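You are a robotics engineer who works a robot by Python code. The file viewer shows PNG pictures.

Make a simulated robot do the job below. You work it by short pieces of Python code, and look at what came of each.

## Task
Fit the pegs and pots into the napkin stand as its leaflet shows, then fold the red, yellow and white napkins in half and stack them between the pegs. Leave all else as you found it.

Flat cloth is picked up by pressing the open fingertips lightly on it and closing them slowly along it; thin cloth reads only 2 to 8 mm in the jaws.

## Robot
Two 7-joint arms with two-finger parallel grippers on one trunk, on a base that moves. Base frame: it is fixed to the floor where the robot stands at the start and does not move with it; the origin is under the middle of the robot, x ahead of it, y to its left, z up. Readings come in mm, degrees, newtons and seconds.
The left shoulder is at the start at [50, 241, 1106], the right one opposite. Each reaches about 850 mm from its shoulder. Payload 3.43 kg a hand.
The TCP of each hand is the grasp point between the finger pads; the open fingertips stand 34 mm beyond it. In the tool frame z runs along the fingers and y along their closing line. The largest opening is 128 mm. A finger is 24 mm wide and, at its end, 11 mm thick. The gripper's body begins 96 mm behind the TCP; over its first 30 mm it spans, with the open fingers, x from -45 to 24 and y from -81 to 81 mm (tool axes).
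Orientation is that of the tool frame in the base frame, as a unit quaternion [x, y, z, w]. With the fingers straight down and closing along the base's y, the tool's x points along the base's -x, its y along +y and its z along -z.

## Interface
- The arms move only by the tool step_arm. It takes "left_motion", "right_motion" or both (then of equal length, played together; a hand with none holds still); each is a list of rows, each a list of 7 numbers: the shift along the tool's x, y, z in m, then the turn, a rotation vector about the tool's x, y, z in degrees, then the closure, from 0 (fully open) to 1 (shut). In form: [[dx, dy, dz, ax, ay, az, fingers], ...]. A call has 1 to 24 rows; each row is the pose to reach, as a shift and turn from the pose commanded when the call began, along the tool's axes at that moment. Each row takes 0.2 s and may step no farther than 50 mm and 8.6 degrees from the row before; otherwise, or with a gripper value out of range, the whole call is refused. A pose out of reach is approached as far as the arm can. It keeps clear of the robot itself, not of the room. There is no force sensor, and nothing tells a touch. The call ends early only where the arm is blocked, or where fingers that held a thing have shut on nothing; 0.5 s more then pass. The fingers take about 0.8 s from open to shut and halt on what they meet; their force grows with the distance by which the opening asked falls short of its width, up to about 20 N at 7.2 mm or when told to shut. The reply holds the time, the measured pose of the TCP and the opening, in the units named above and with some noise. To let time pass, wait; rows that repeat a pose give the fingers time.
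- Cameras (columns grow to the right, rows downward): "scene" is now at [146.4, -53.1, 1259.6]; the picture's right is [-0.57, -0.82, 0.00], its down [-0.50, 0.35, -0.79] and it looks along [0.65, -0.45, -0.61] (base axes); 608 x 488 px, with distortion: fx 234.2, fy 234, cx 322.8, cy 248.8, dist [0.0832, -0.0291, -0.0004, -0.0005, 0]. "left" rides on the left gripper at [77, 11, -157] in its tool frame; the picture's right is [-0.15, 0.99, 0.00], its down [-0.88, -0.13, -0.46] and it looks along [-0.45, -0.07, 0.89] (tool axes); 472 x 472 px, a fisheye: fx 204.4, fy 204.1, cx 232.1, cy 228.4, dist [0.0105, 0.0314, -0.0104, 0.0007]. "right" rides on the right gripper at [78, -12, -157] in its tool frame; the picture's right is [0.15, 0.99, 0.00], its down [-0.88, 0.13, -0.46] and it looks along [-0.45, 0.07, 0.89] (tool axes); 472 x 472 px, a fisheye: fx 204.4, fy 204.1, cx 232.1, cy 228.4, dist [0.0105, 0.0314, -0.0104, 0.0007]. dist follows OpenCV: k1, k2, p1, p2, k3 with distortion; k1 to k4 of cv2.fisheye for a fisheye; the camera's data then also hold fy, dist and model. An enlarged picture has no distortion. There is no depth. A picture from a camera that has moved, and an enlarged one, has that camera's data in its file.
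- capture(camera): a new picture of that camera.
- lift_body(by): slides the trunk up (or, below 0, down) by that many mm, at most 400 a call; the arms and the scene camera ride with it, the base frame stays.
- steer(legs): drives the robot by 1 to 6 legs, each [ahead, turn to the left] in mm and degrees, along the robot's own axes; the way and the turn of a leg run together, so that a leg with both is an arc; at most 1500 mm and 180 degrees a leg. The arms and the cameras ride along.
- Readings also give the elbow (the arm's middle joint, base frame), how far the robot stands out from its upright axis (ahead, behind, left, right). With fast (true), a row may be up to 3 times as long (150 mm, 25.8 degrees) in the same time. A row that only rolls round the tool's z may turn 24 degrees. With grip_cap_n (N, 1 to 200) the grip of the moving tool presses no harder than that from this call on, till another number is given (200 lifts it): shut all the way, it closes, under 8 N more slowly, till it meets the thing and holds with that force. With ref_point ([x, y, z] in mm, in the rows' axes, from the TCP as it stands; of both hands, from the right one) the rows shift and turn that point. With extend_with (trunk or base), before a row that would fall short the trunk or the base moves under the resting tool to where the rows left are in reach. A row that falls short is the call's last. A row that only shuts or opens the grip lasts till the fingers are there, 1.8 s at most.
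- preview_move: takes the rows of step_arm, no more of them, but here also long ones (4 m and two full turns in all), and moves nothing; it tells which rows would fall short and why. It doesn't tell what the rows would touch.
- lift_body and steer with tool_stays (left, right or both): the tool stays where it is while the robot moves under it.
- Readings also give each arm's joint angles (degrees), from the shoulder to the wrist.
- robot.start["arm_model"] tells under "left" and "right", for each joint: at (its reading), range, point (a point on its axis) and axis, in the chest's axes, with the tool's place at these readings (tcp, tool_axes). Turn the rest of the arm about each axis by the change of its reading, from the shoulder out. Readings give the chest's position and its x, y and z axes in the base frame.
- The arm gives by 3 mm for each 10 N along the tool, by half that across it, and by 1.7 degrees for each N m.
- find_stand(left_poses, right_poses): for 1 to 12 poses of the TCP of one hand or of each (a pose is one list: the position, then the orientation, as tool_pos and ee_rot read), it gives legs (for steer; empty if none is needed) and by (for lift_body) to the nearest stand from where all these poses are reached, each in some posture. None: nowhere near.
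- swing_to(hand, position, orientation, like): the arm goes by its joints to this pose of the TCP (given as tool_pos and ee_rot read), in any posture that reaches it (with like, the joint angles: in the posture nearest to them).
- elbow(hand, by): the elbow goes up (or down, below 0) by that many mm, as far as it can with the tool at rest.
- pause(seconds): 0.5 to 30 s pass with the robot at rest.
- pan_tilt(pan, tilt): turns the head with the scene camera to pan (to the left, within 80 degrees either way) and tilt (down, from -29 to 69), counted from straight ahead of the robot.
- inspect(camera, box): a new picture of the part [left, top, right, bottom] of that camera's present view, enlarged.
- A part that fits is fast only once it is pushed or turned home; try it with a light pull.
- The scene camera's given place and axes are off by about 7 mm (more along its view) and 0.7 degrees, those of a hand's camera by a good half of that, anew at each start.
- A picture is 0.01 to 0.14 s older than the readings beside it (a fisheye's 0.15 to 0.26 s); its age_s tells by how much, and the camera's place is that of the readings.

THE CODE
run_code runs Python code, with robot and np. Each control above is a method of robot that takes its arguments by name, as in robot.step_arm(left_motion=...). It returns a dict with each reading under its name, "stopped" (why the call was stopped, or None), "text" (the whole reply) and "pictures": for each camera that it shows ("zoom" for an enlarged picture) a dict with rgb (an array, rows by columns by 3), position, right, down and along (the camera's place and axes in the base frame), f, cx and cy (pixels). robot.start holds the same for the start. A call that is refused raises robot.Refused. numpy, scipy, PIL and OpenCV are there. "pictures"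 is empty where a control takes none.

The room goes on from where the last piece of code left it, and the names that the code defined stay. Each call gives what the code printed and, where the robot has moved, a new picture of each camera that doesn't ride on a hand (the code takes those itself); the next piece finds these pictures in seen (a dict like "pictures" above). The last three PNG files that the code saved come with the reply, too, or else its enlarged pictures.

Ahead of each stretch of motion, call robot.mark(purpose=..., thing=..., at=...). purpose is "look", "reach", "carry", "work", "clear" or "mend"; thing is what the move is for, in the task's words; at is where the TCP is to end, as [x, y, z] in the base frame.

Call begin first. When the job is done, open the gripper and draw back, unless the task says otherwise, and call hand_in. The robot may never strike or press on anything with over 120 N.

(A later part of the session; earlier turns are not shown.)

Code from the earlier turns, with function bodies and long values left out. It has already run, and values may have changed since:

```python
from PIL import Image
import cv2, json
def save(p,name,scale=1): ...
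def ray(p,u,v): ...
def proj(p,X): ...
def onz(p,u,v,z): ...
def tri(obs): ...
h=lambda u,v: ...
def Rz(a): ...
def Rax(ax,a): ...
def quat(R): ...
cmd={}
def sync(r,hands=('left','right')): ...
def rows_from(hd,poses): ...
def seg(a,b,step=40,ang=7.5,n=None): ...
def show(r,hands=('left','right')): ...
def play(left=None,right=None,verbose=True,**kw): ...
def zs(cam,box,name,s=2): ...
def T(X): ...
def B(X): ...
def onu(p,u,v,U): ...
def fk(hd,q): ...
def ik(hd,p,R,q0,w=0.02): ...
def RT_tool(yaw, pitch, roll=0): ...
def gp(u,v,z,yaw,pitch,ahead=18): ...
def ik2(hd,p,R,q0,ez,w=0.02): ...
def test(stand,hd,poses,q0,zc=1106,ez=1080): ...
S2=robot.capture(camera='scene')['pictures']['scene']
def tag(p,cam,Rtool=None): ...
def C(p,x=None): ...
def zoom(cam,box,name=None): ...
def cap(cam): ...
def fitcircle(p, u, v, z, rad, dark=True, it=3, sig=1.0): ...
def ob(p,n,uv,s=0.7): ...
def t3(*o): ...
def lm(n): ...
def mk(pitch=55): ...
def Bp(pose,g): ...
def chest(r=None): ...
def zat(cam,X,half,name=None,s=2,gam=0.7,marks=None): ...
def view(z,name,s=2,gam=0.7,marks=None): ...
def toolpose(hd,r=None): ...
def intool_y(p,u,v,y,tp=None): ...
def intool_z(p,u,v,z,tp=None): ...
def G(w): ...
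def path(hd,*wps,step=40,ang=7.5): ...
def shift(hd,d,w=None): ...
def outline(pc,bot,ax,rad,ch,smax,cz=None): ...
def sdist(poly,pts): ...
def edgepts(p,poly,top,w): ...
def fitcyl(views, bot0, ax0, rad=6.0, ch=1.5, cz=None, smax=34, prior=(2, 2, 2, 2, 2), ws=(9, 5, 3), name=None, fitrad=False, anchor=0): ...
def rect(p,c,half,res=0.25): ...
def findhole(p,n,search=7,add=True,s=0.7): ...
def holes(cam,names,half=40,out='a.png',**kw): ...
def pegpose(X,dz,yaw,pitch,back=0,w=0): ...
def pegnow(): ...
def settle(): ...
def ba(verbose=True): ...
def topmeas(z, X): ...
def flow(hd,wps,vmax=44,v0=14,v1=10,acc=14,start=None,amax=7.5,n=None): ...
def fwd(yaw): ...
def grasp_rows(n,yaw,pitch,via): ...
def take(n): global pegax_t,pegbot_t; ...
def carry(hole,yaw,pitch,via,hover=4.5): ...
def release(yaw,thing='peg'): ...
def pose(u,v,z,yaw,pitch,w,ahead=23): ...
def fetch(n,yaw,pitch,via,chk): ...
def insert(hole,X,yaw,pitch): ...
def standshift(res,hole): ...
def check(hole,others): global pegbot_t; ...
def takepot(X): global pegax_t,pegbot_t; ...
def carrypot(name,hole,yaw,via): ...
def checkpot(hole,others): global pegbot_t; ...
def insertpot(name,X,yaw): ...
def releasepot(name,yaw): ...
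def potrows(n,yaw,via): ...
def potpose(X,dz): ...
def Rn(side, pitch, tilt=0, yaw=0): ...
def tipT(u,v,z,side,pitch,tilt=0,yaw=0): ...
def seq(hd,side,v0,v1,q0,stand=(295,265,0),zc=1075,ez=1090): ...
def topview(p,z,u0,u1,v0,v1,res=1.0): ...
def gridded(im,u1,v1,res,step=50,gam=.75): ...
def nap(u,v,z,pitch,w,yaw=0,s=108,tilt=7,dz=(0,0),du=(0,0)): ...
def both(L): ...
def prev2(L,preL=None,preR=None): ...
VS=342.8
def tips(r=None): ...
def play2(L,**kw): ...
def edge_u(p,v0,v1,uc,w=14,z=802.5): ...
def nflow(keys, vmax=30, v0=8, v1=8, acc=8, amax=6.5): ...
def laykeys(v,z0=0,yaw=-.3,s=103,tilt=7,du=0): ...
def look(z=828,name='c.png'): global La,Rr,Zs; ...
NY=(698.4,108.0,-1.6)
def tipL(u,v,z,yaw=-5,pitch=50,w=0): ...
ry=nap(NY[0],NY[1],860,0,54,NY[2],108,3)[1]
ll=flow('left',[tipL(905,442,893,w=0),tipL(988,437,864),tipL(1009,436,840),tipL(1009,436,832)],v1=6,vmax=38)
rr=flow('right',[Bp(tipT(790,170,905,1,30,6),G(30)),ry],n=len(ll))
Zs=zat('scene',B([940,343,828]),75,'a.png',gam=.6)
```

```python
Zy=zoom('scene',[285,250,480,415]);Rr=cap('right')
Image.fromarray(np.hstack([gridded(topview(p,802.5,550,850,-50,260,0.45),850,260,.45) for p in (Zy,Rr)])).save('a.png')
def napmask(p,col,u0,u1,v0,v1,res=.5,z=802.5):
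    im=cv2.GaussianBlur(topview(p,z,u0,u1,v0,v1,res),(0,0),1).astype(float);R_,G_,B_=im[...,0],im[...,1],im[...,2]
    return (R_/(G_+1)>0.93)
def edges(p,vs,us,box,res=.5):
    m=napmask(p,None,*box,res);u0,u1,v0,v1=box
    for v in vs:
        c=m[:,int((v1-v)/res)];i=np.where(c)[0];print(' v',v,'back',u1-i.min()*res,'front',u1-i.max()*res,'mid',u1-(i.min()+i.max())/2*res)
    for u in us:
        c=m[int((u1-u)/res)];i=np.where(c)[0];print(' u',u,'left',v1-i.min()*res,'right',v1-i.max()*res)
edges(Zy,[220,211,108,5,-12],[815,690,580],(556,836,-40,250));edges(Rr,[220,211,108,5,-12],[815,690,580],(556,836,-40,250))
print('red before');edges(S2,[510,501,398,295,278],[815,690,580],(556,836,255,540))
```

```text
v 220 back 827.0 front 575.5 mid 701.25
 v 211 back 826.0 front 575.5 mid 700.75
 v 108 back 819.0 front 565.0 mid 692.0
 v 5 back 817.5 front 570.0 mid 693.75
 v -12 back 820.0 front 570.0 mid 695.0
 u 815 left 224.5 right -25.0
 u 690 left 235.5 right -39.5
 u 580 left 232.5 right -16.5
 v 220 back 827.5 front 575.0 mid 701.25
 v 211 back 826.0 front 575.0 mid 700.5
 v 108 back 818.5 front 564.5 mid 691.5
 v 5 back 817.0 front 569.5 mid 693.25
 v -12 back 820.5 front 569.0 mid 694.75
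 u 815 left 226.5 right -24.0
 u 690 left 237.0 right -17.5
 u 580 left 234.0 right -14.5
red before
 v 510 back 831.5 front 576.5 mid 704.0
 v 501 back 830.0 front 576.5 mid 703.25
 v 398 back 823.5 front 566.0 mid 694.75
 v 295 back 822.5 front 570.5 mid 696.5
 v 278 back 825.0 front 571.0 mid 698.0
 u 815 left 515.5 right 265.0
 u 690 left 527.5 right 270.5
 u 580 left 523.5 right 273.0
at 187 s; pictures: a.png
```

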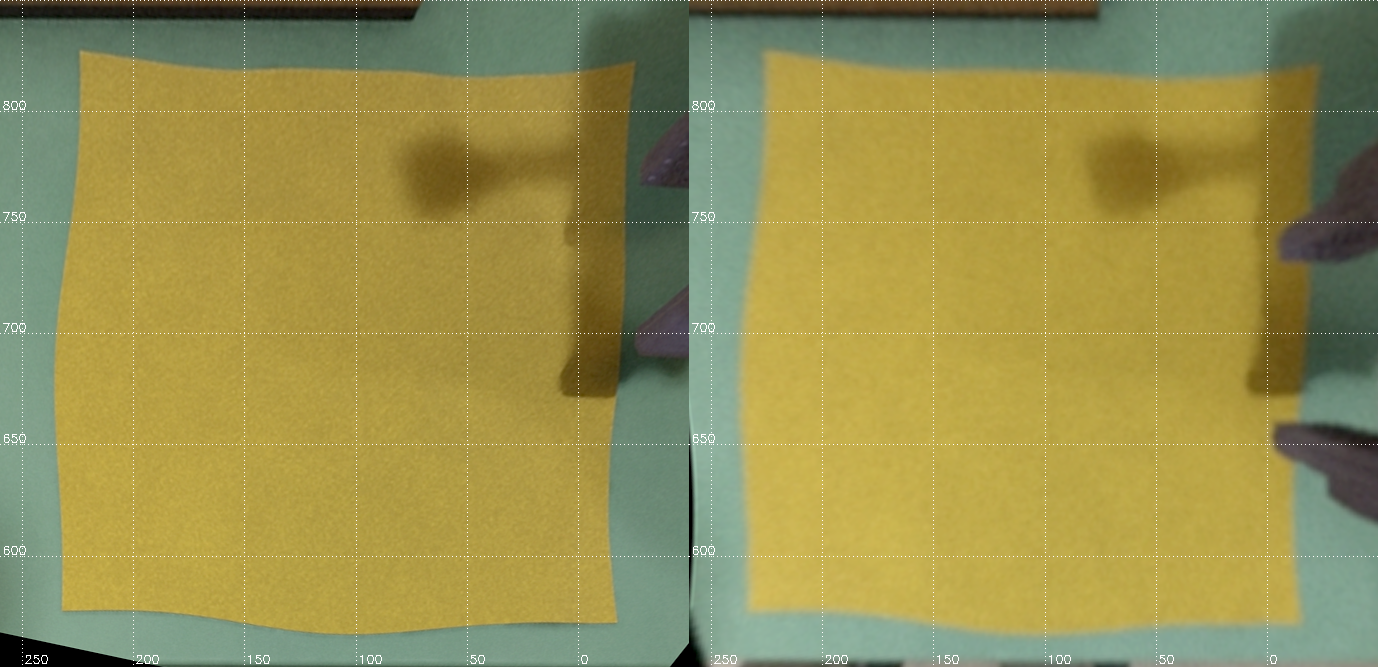

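```python
NY=(688.2,108.7,-1.9);TI=5;W0=35.5
a1_=nap(NY[0],NY[1],840,0,W0,NY[2],103,TI);a2_=nap(NY[0],NY[1],808,0,W0,NY[2],103,TI);a3_=nap(NY[0],NY[1],801.0,0,W0,NY[2],103,TI)
mid=Bp(gp(790,315,895,35,28,34),G(W0))
ll=flow('left',[tipL(997,458,850),tipL(965,445,885),tipL(890,400,905,5,46,20),mid,a1_[0],a2_[0]],v0=8,v1=10,vmax=44)
n=len(ll);rr=[tuple(cmd['right'])]*(n-7)+flow('right',[a1_[1],a2_[1]],n=7)
ll.append(a3_[0]);rr.append(a3_[1]);print(len(ll))
pv=robot.preview_move(left_motion=rows_from('left',ll[::2]),right_motion=rows_from('right',rr[::2]))['text'];print(pv);assert 'every row' in pv
robot.mark(purpose='reach',thing='yellow napkin',at=a3_[1][0].round().tolist())
r=play(left=ll,right=rr);print(tips())
Zs=zat('scene',B([940,343,828]),75,'a.png',gam=.6)
```

```text
21
every row is in reach
t 192.2 stopped: None
  left [722.7, -34.9, 836.5] err [-0.7   0.02  1.63] rerr [-0.14 -0.11  0.21] w 34.6 J [88.4, 8.6, -89.0, 95.4, -91.0, 85.8, -5.1] elb [797.0, 278.0, 1067.0]
  right [643.9, -231.2, 836.8] err [-0.45  0.35  1.93] rerr [-0.11  0.08  0.11] w 35.3 J [104.6, 64.5, -107.7, 119.8, -84.0, 79.0, -34.4] elb [379.0, -401.0, 1107.0]
[array([691.05, 211.37, 802.63]), array([684.22,   5.85, 802.92])]
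at 192 s; pictures: scene, a.png
```

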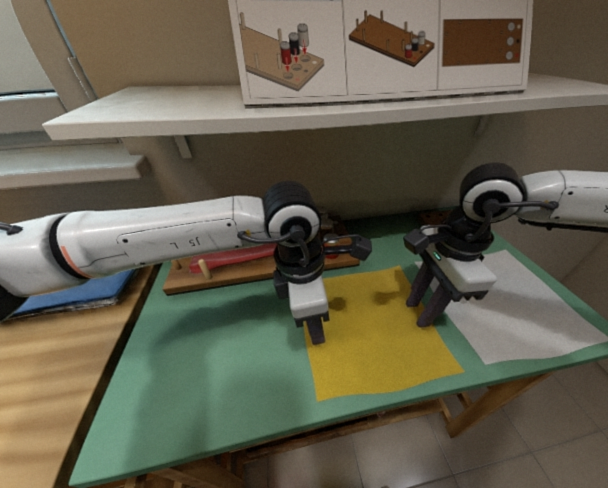

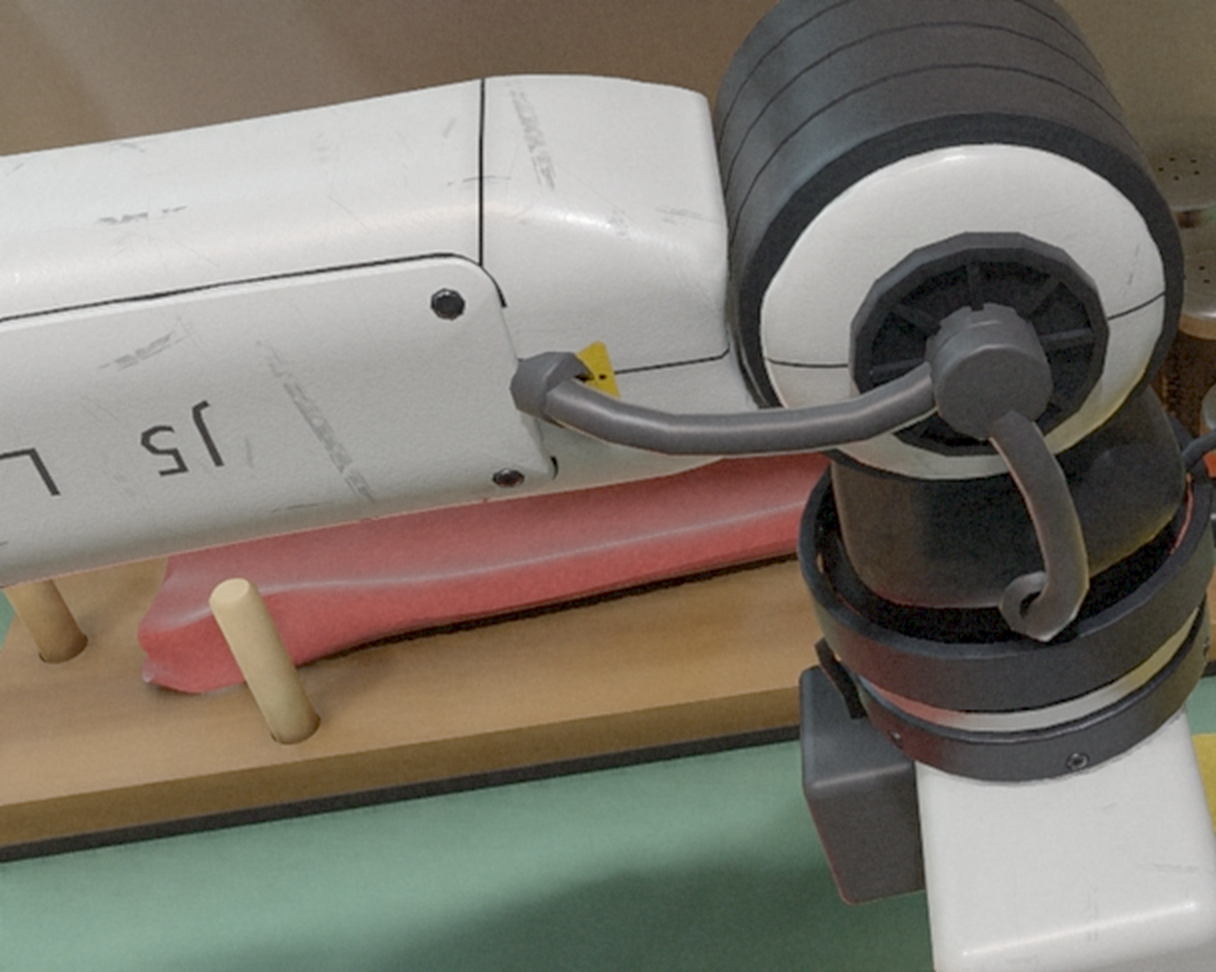

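```python
robot.mark(purpose='work',thing='yellow napkin',at=cmd['right'][0].round().tolist())
r=play2([nap(NY[0],NY[1],801.0+0.3*((i+1)%2),0,w,NY[2],103,TI) for i,w in enumerate((30,24,18,12,6,0))])
r=settle();print(tips(),r['left_width'],r['right_width'])
Zy=zoom('scene',[285,250,480,415]);Rr=cap('right');La=cap('left')
Image.fromarray(np.hstack([gridded(topview(p,802.5,550,850,-50,260,0.45),850,260,.45) for p in (La,Rr)])).save('a.png')
view(Zy,'b.png')
edges(Rr,[220,211,108,5,-12],[790,600],(556,836,-40,250))
```

```text
t 199.3 None tips [690.86 211.3  802.63] [683.77   6.3  803.34] err [-0.85 -0.29  1.63] [-1.06  0.41  2.33] w 1.9 6.7
[array([690.86, 211.3 , 802.63]), array([683.77,   6.3 , 803.34])] 1.9 6.7
 v 220 back 815.0 front 591.5 mid 703.25
 v 211 back 814.0 front 591.5 mid 702.75
 v 108 back 809.0 front 578.5 mid 693.75
 v 5 back 808.5 front 581.5 mid 695.0
 v -12 back 810.5 front 581.5 mid 696.0
 u 790 left 226.5 right -21.5
 u 600 left 230.0 right -12.5
at 200 s; pictures: scene, a.png, b.png
```

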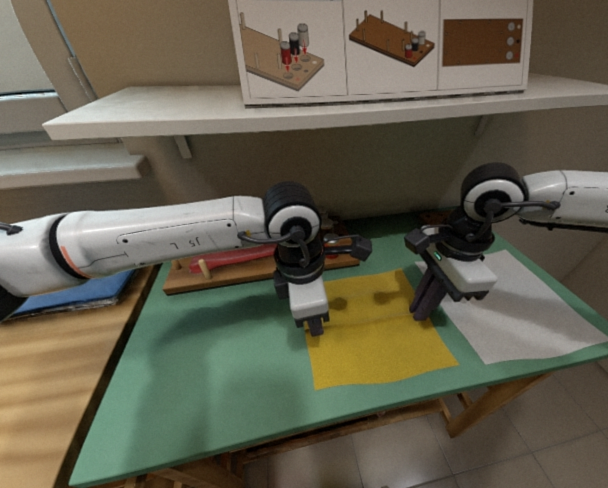

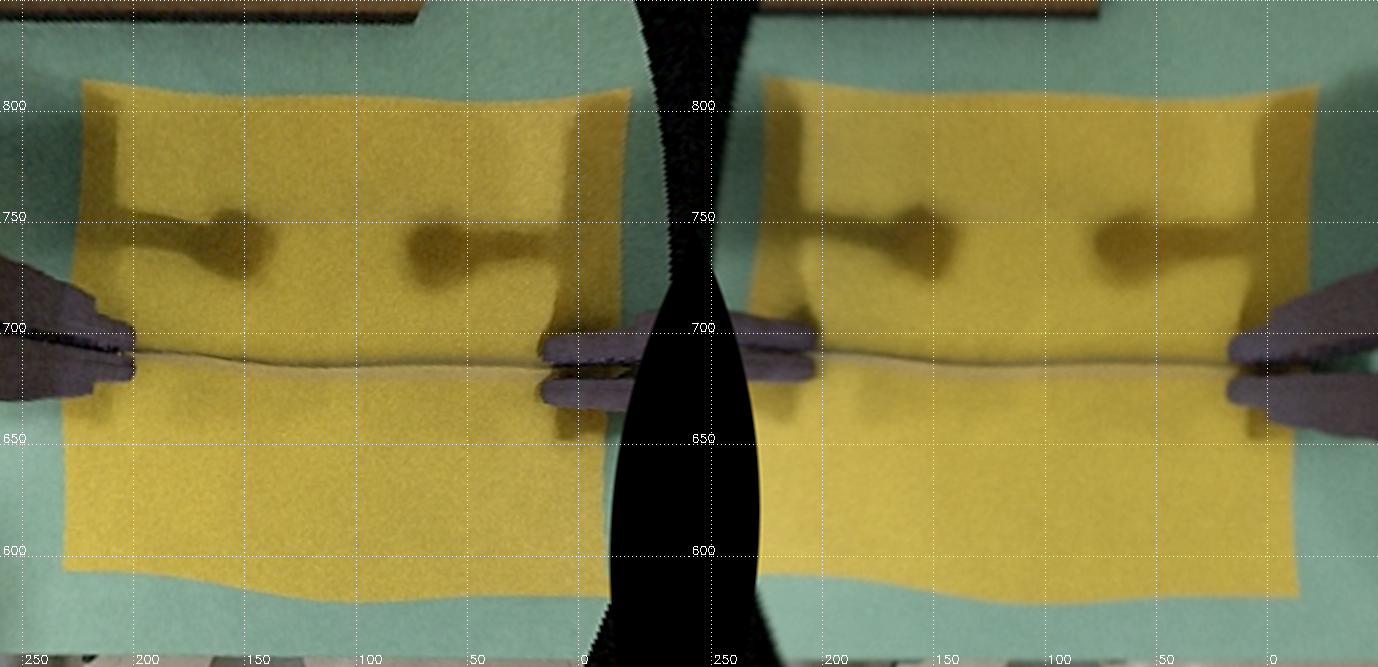

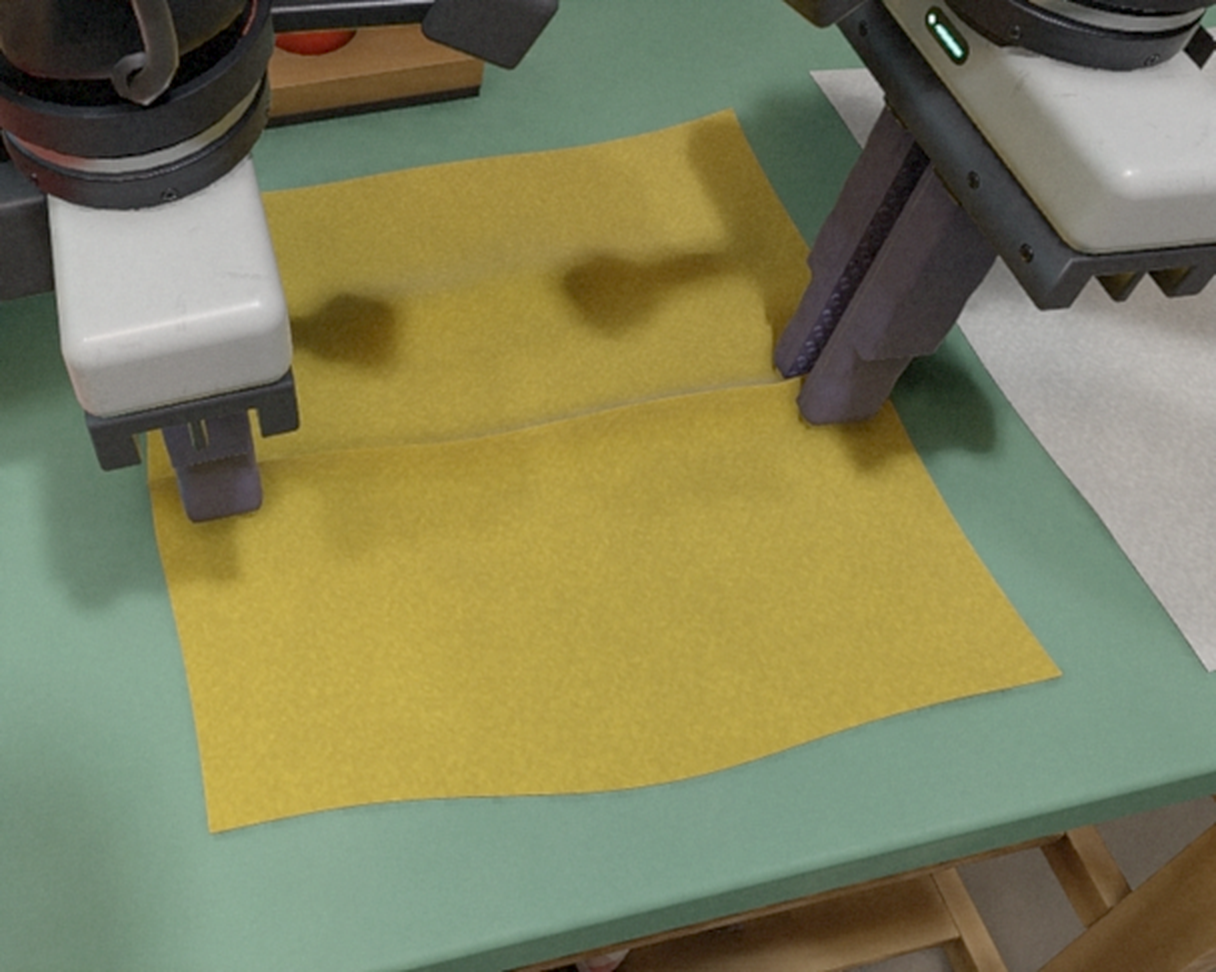

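```python
cur=(688.2,108.7,801.0,0,0,-1.9,103,5)
S=cap('scene');La=cap('left');Rr=cap('right')
Image.fromarray(S['rgb']).resize((1216,976),Image.LANCZOS).save('a.png')
Image.fromarray(np.hstack([La['rgb'],Rr['rgb']])).resize((1888,944),Image.LANCZOS).save('b.png')
```

```text
at 200 s; pictures: a.png, b.png
```

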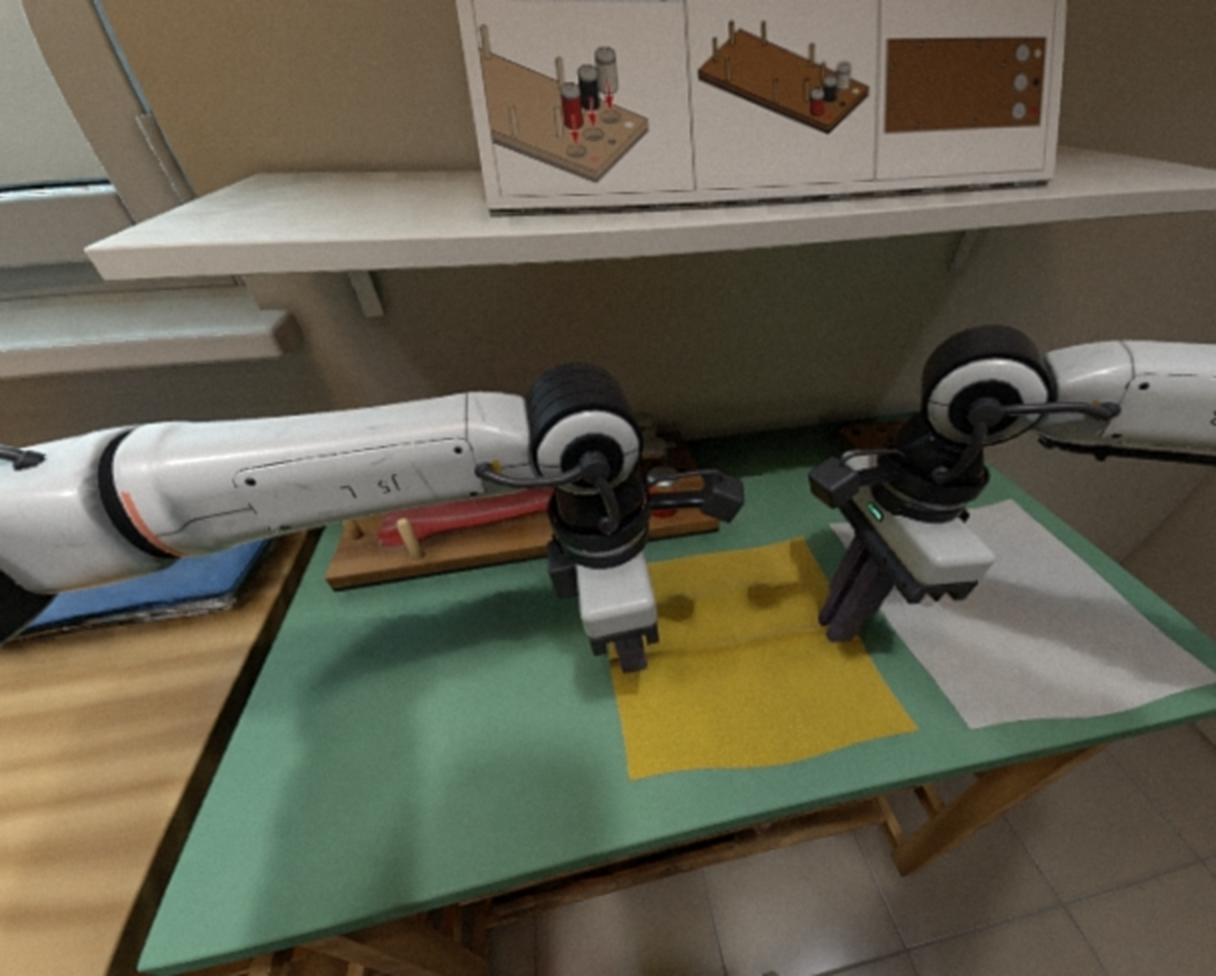

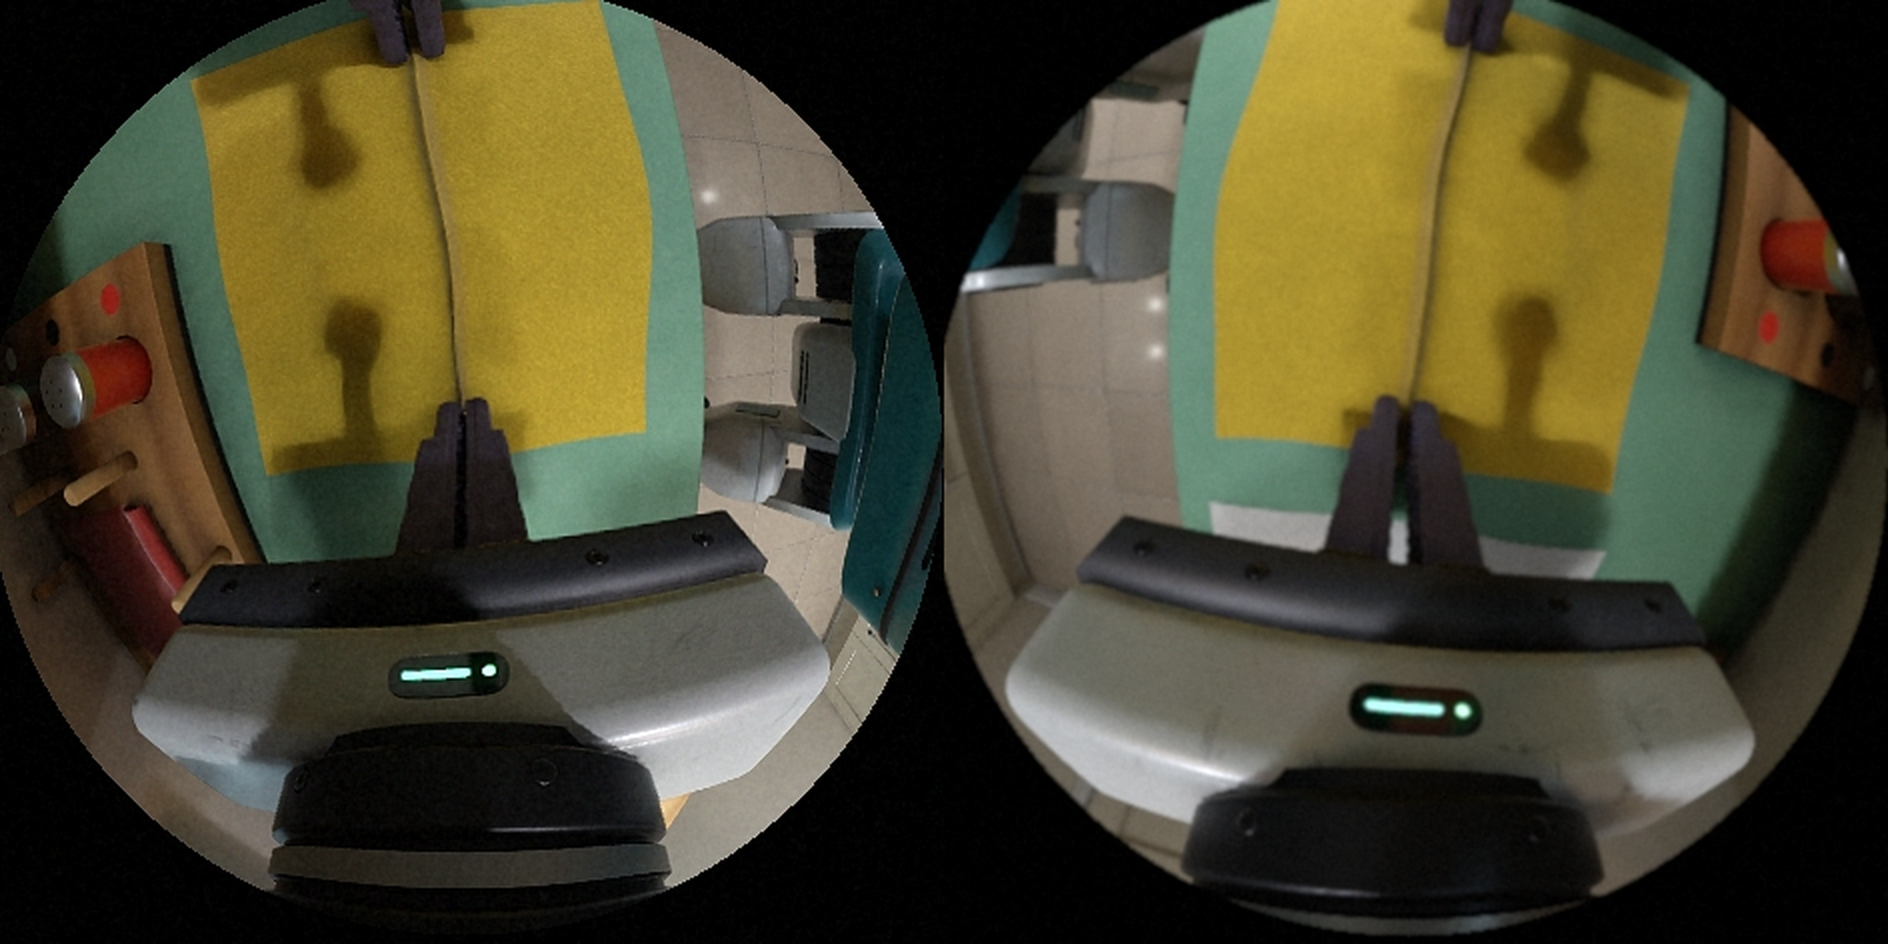

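```python
robot.mark(purpose='carry',thing='yellow napkin',at=list(nap(692,112,850,0,0,-1.9,103,5)[0][0]))
k1=(690,111,850,0,0,-1.9,103,5)
L=nflow([cur,k1],vmax=14,v0=4,v1=10,acc=4)
print(len(L));r=play2(L);cur=k1
La=cap('left');Rr=cap('right')
Image.fromarray(np.hstack([La['rgb'],Rr['rgb']])).resize((1888,944),Image.LANCZOS).save('b.png')
zat('scene',B([690,110,830]),90,'a.png')
```

```text
5
t 201.3 None tips [692.84 213.97 850.02] [685.83   8.07 850.14] err [-0.69 -0.07  0.03] [-0.76 -0.06  0.13] w 1.9 1.9
at 201 s; pictures: scene, b.png, a.png
```

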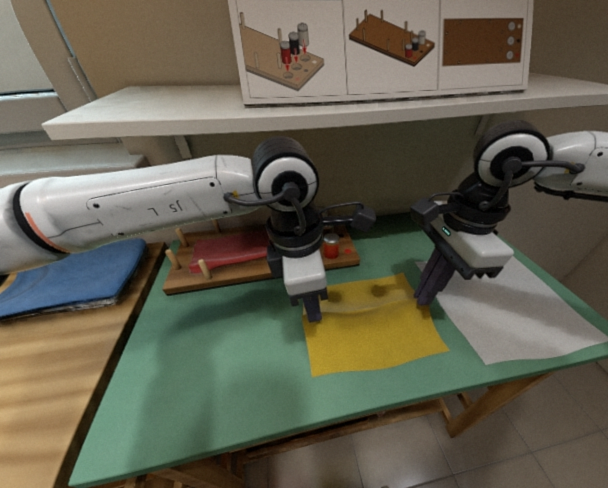

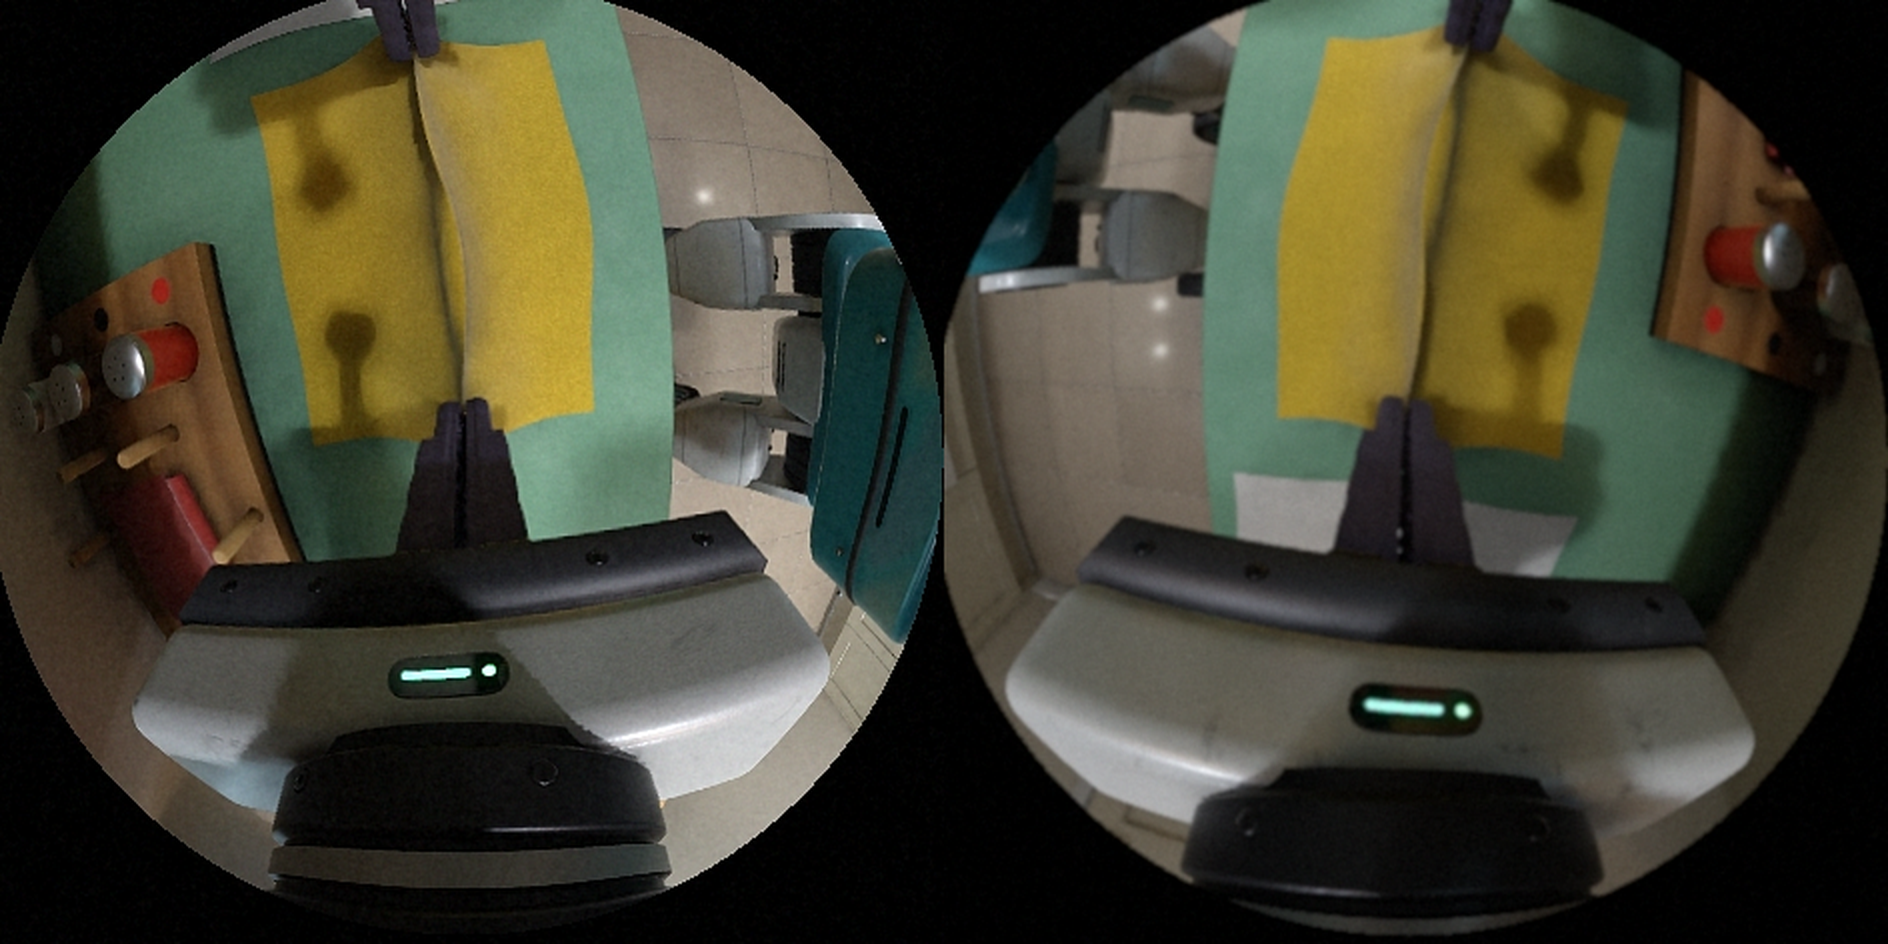

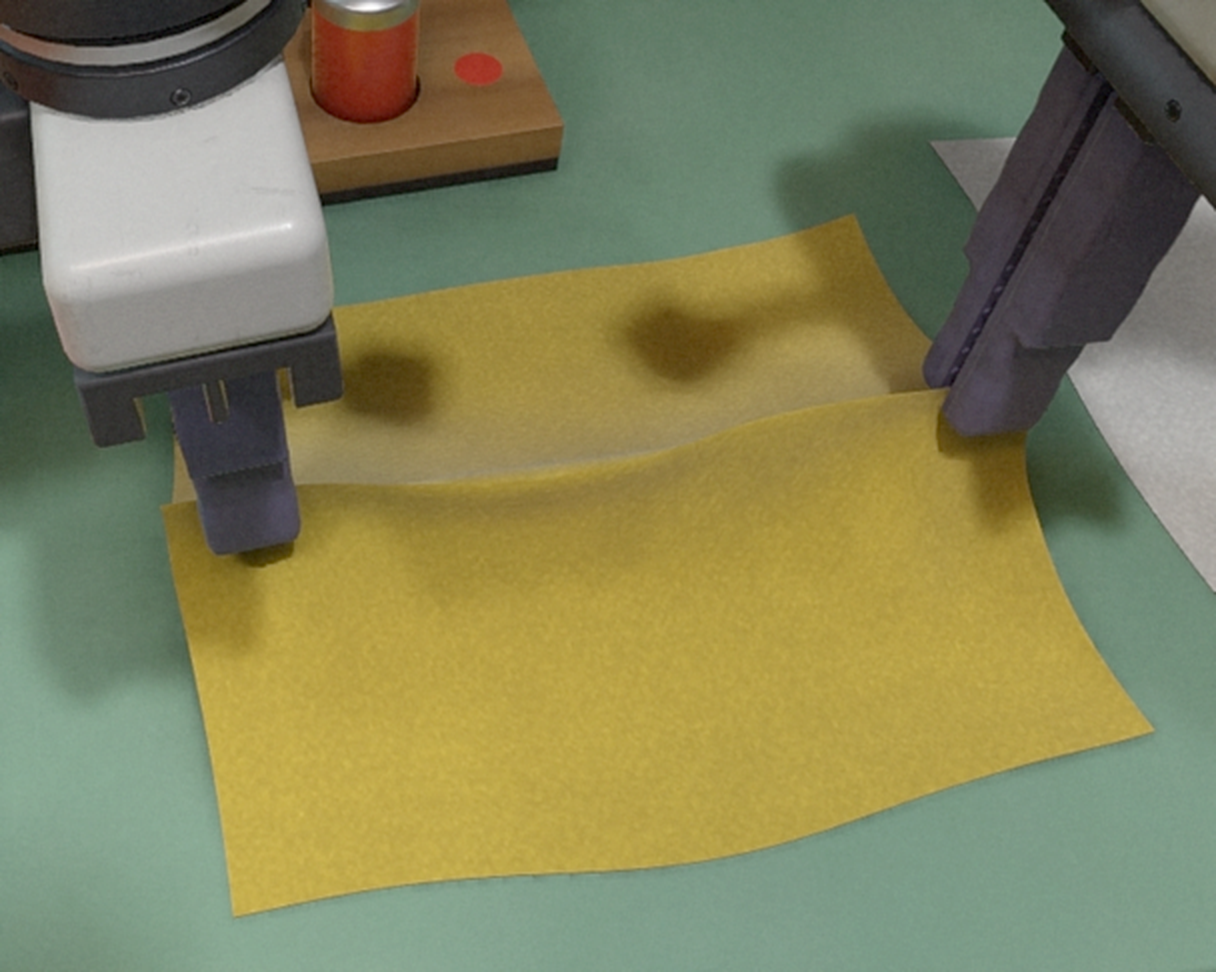

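```python
keysA=[cur,(694,122,915,4,0,-1.7,103,5),(722,190,962,26,0,-1.3,103,5.5),(770,290,996,52,0,-.7,103,6.5),(822,VS,1010,70,0,-.3,103,7)]
LA=nflow(keysA,vmax=30,v0=10,v1=8,acc=6)
print(len(LA));prev2(LA)
```

```text
15
every row is in reach
at 201 s; pictures: scene
```

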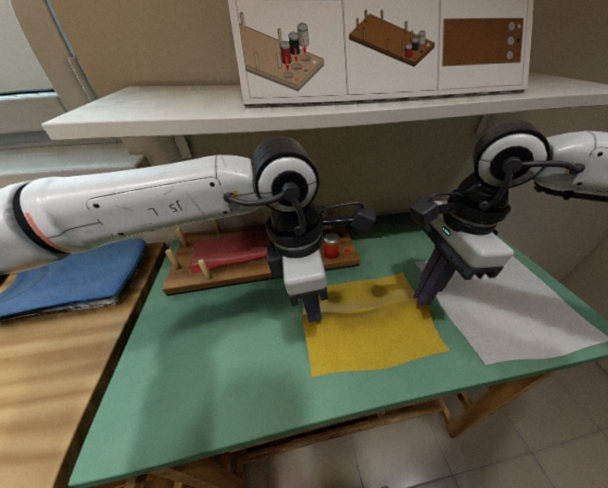

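```python
robot.mark(purpose='carry',thing='yellow napkin',at=list(LA[-1][0][0]))
r=play2(LA);cur=keysA[-1]
print(r['left_joint angles'],r['right_joint angles'],r['chest position'])
La=cap('left');Rr=cap('right')
Image.fromarray(np.hstack([La['rgb'],Rr['rgb']])).resize((1888,944),Image.LANCZOS).save('b.png')
Zs=zat('scene',B([830,343,950]),110,'a.png')
```

```text
t 204.8 None tips [ 822.68  445.79 1009.28] [ 821.51  240.47 1009.74] err [ 0.15 -0.13 -0.64] [ 0.08  0.78 -0.14] w 1.9 1.9
[96.5, 62.5, -89.8, 143.5, -152.4, 74.8, -4.7] [117.1, 21.2, -107.4, 130.5, -143.7, 87.9, 24.1] [368.3, 148.2, 1075.1]
at 206 s; pictures: scene, b.png, a.png
```

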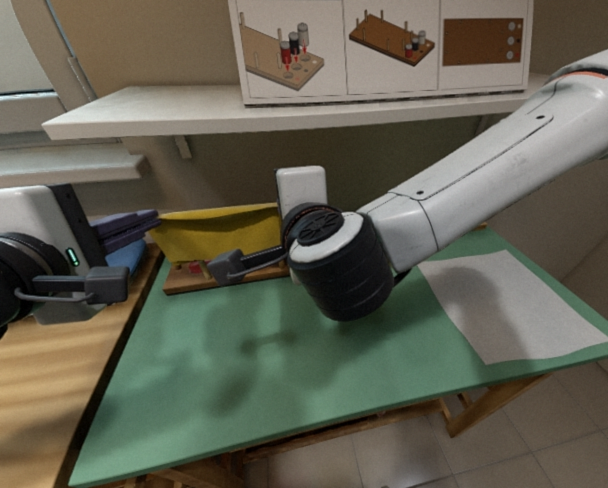

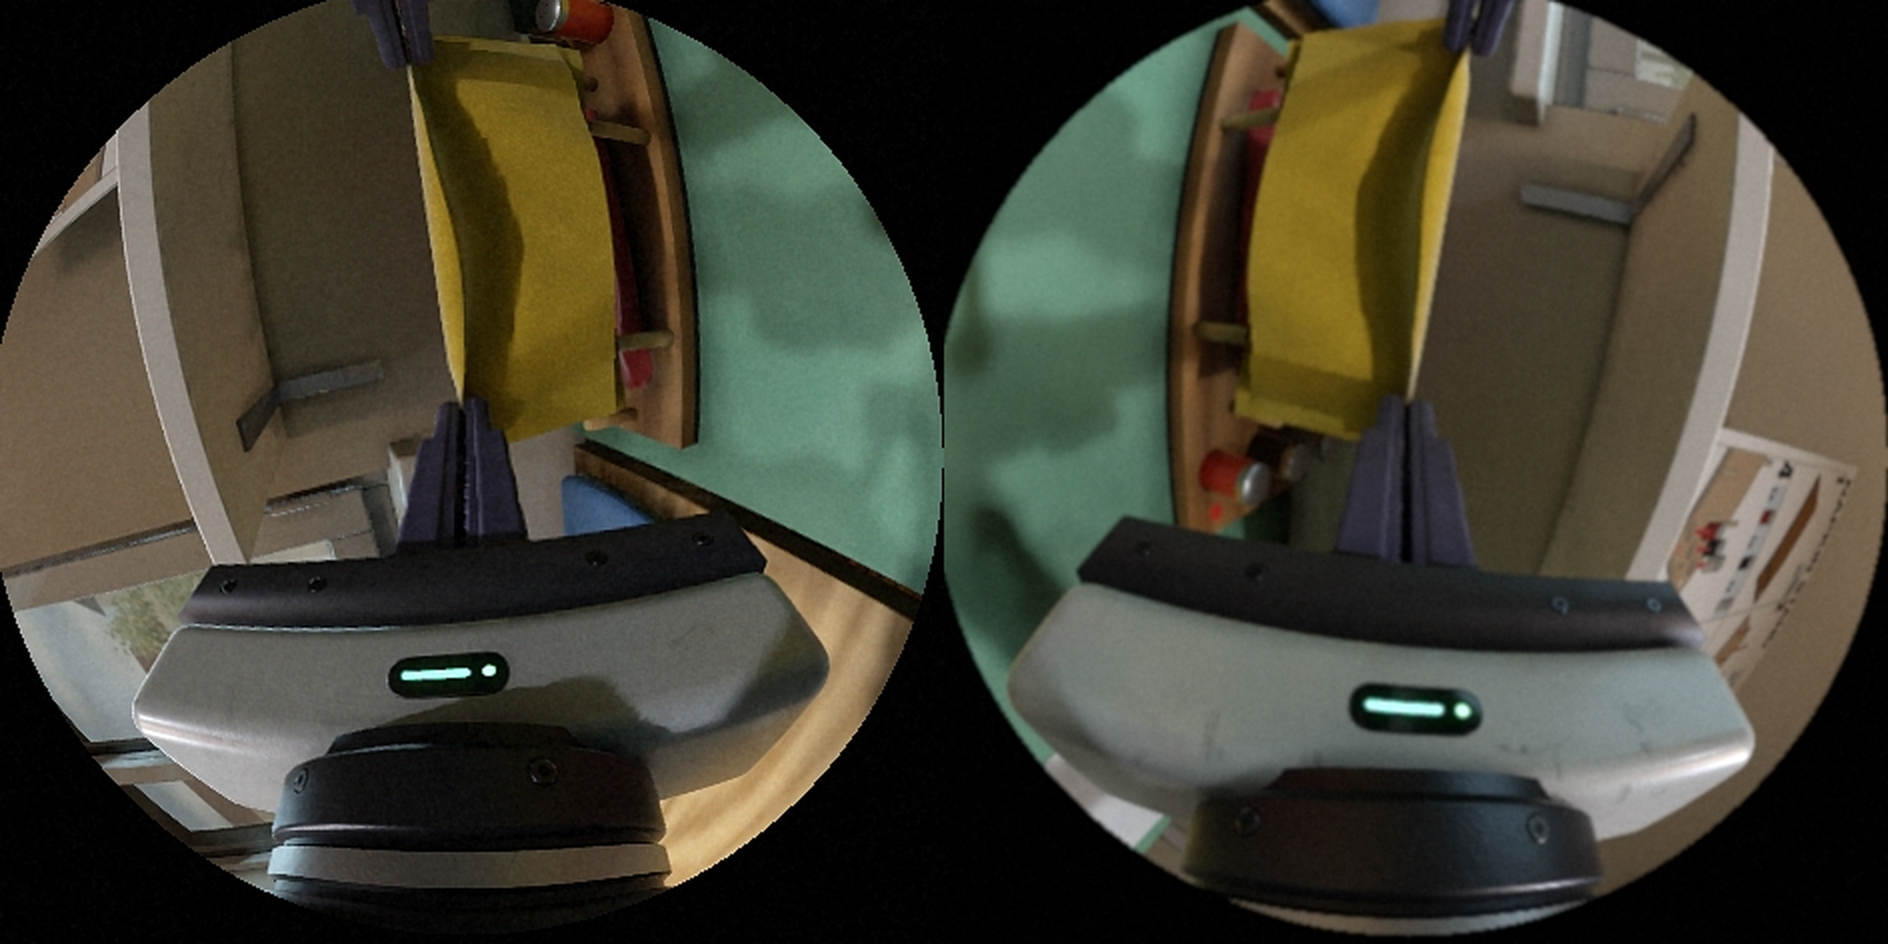

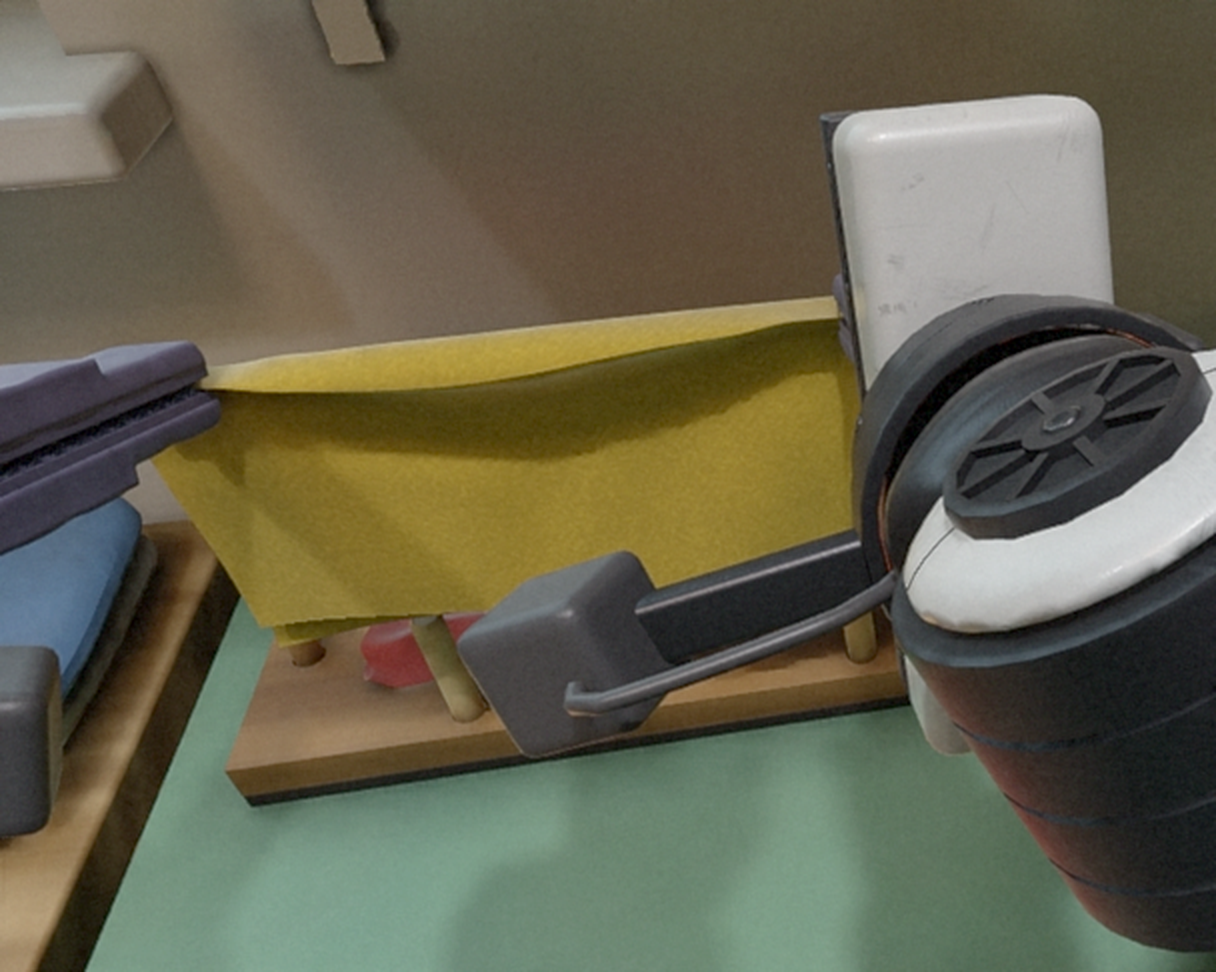

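```python
ZL1=zat('left',B([840,465,895]),45);ZL2=zat('left',B([840,220,895]),45)
ZR1=zat('right',B([840,465,895]),45);ZR2=zat('right',B([840,220,895]),45)
def g_(z,gam=.6): return (255*(z['rgb']/255.)**gam).astype(np.uint8)
print([z['rgb'].shape for z in (ZL1,ZL2,ZR1,ZR2)])
Image.fromarray(np.vstack([np.hstack([g_(ZL1),g_(ZL2)]),np.hstack([g_(ZR1),g_(ZR2)])])).resize((1888,1888),Image.LANCZOS).save('b.png')
```

```text
[(472, 472, 3), (472, 472, 3), (472, 472, 3), (472, 472, 3)]
at 207 s; pictures: b.png
```

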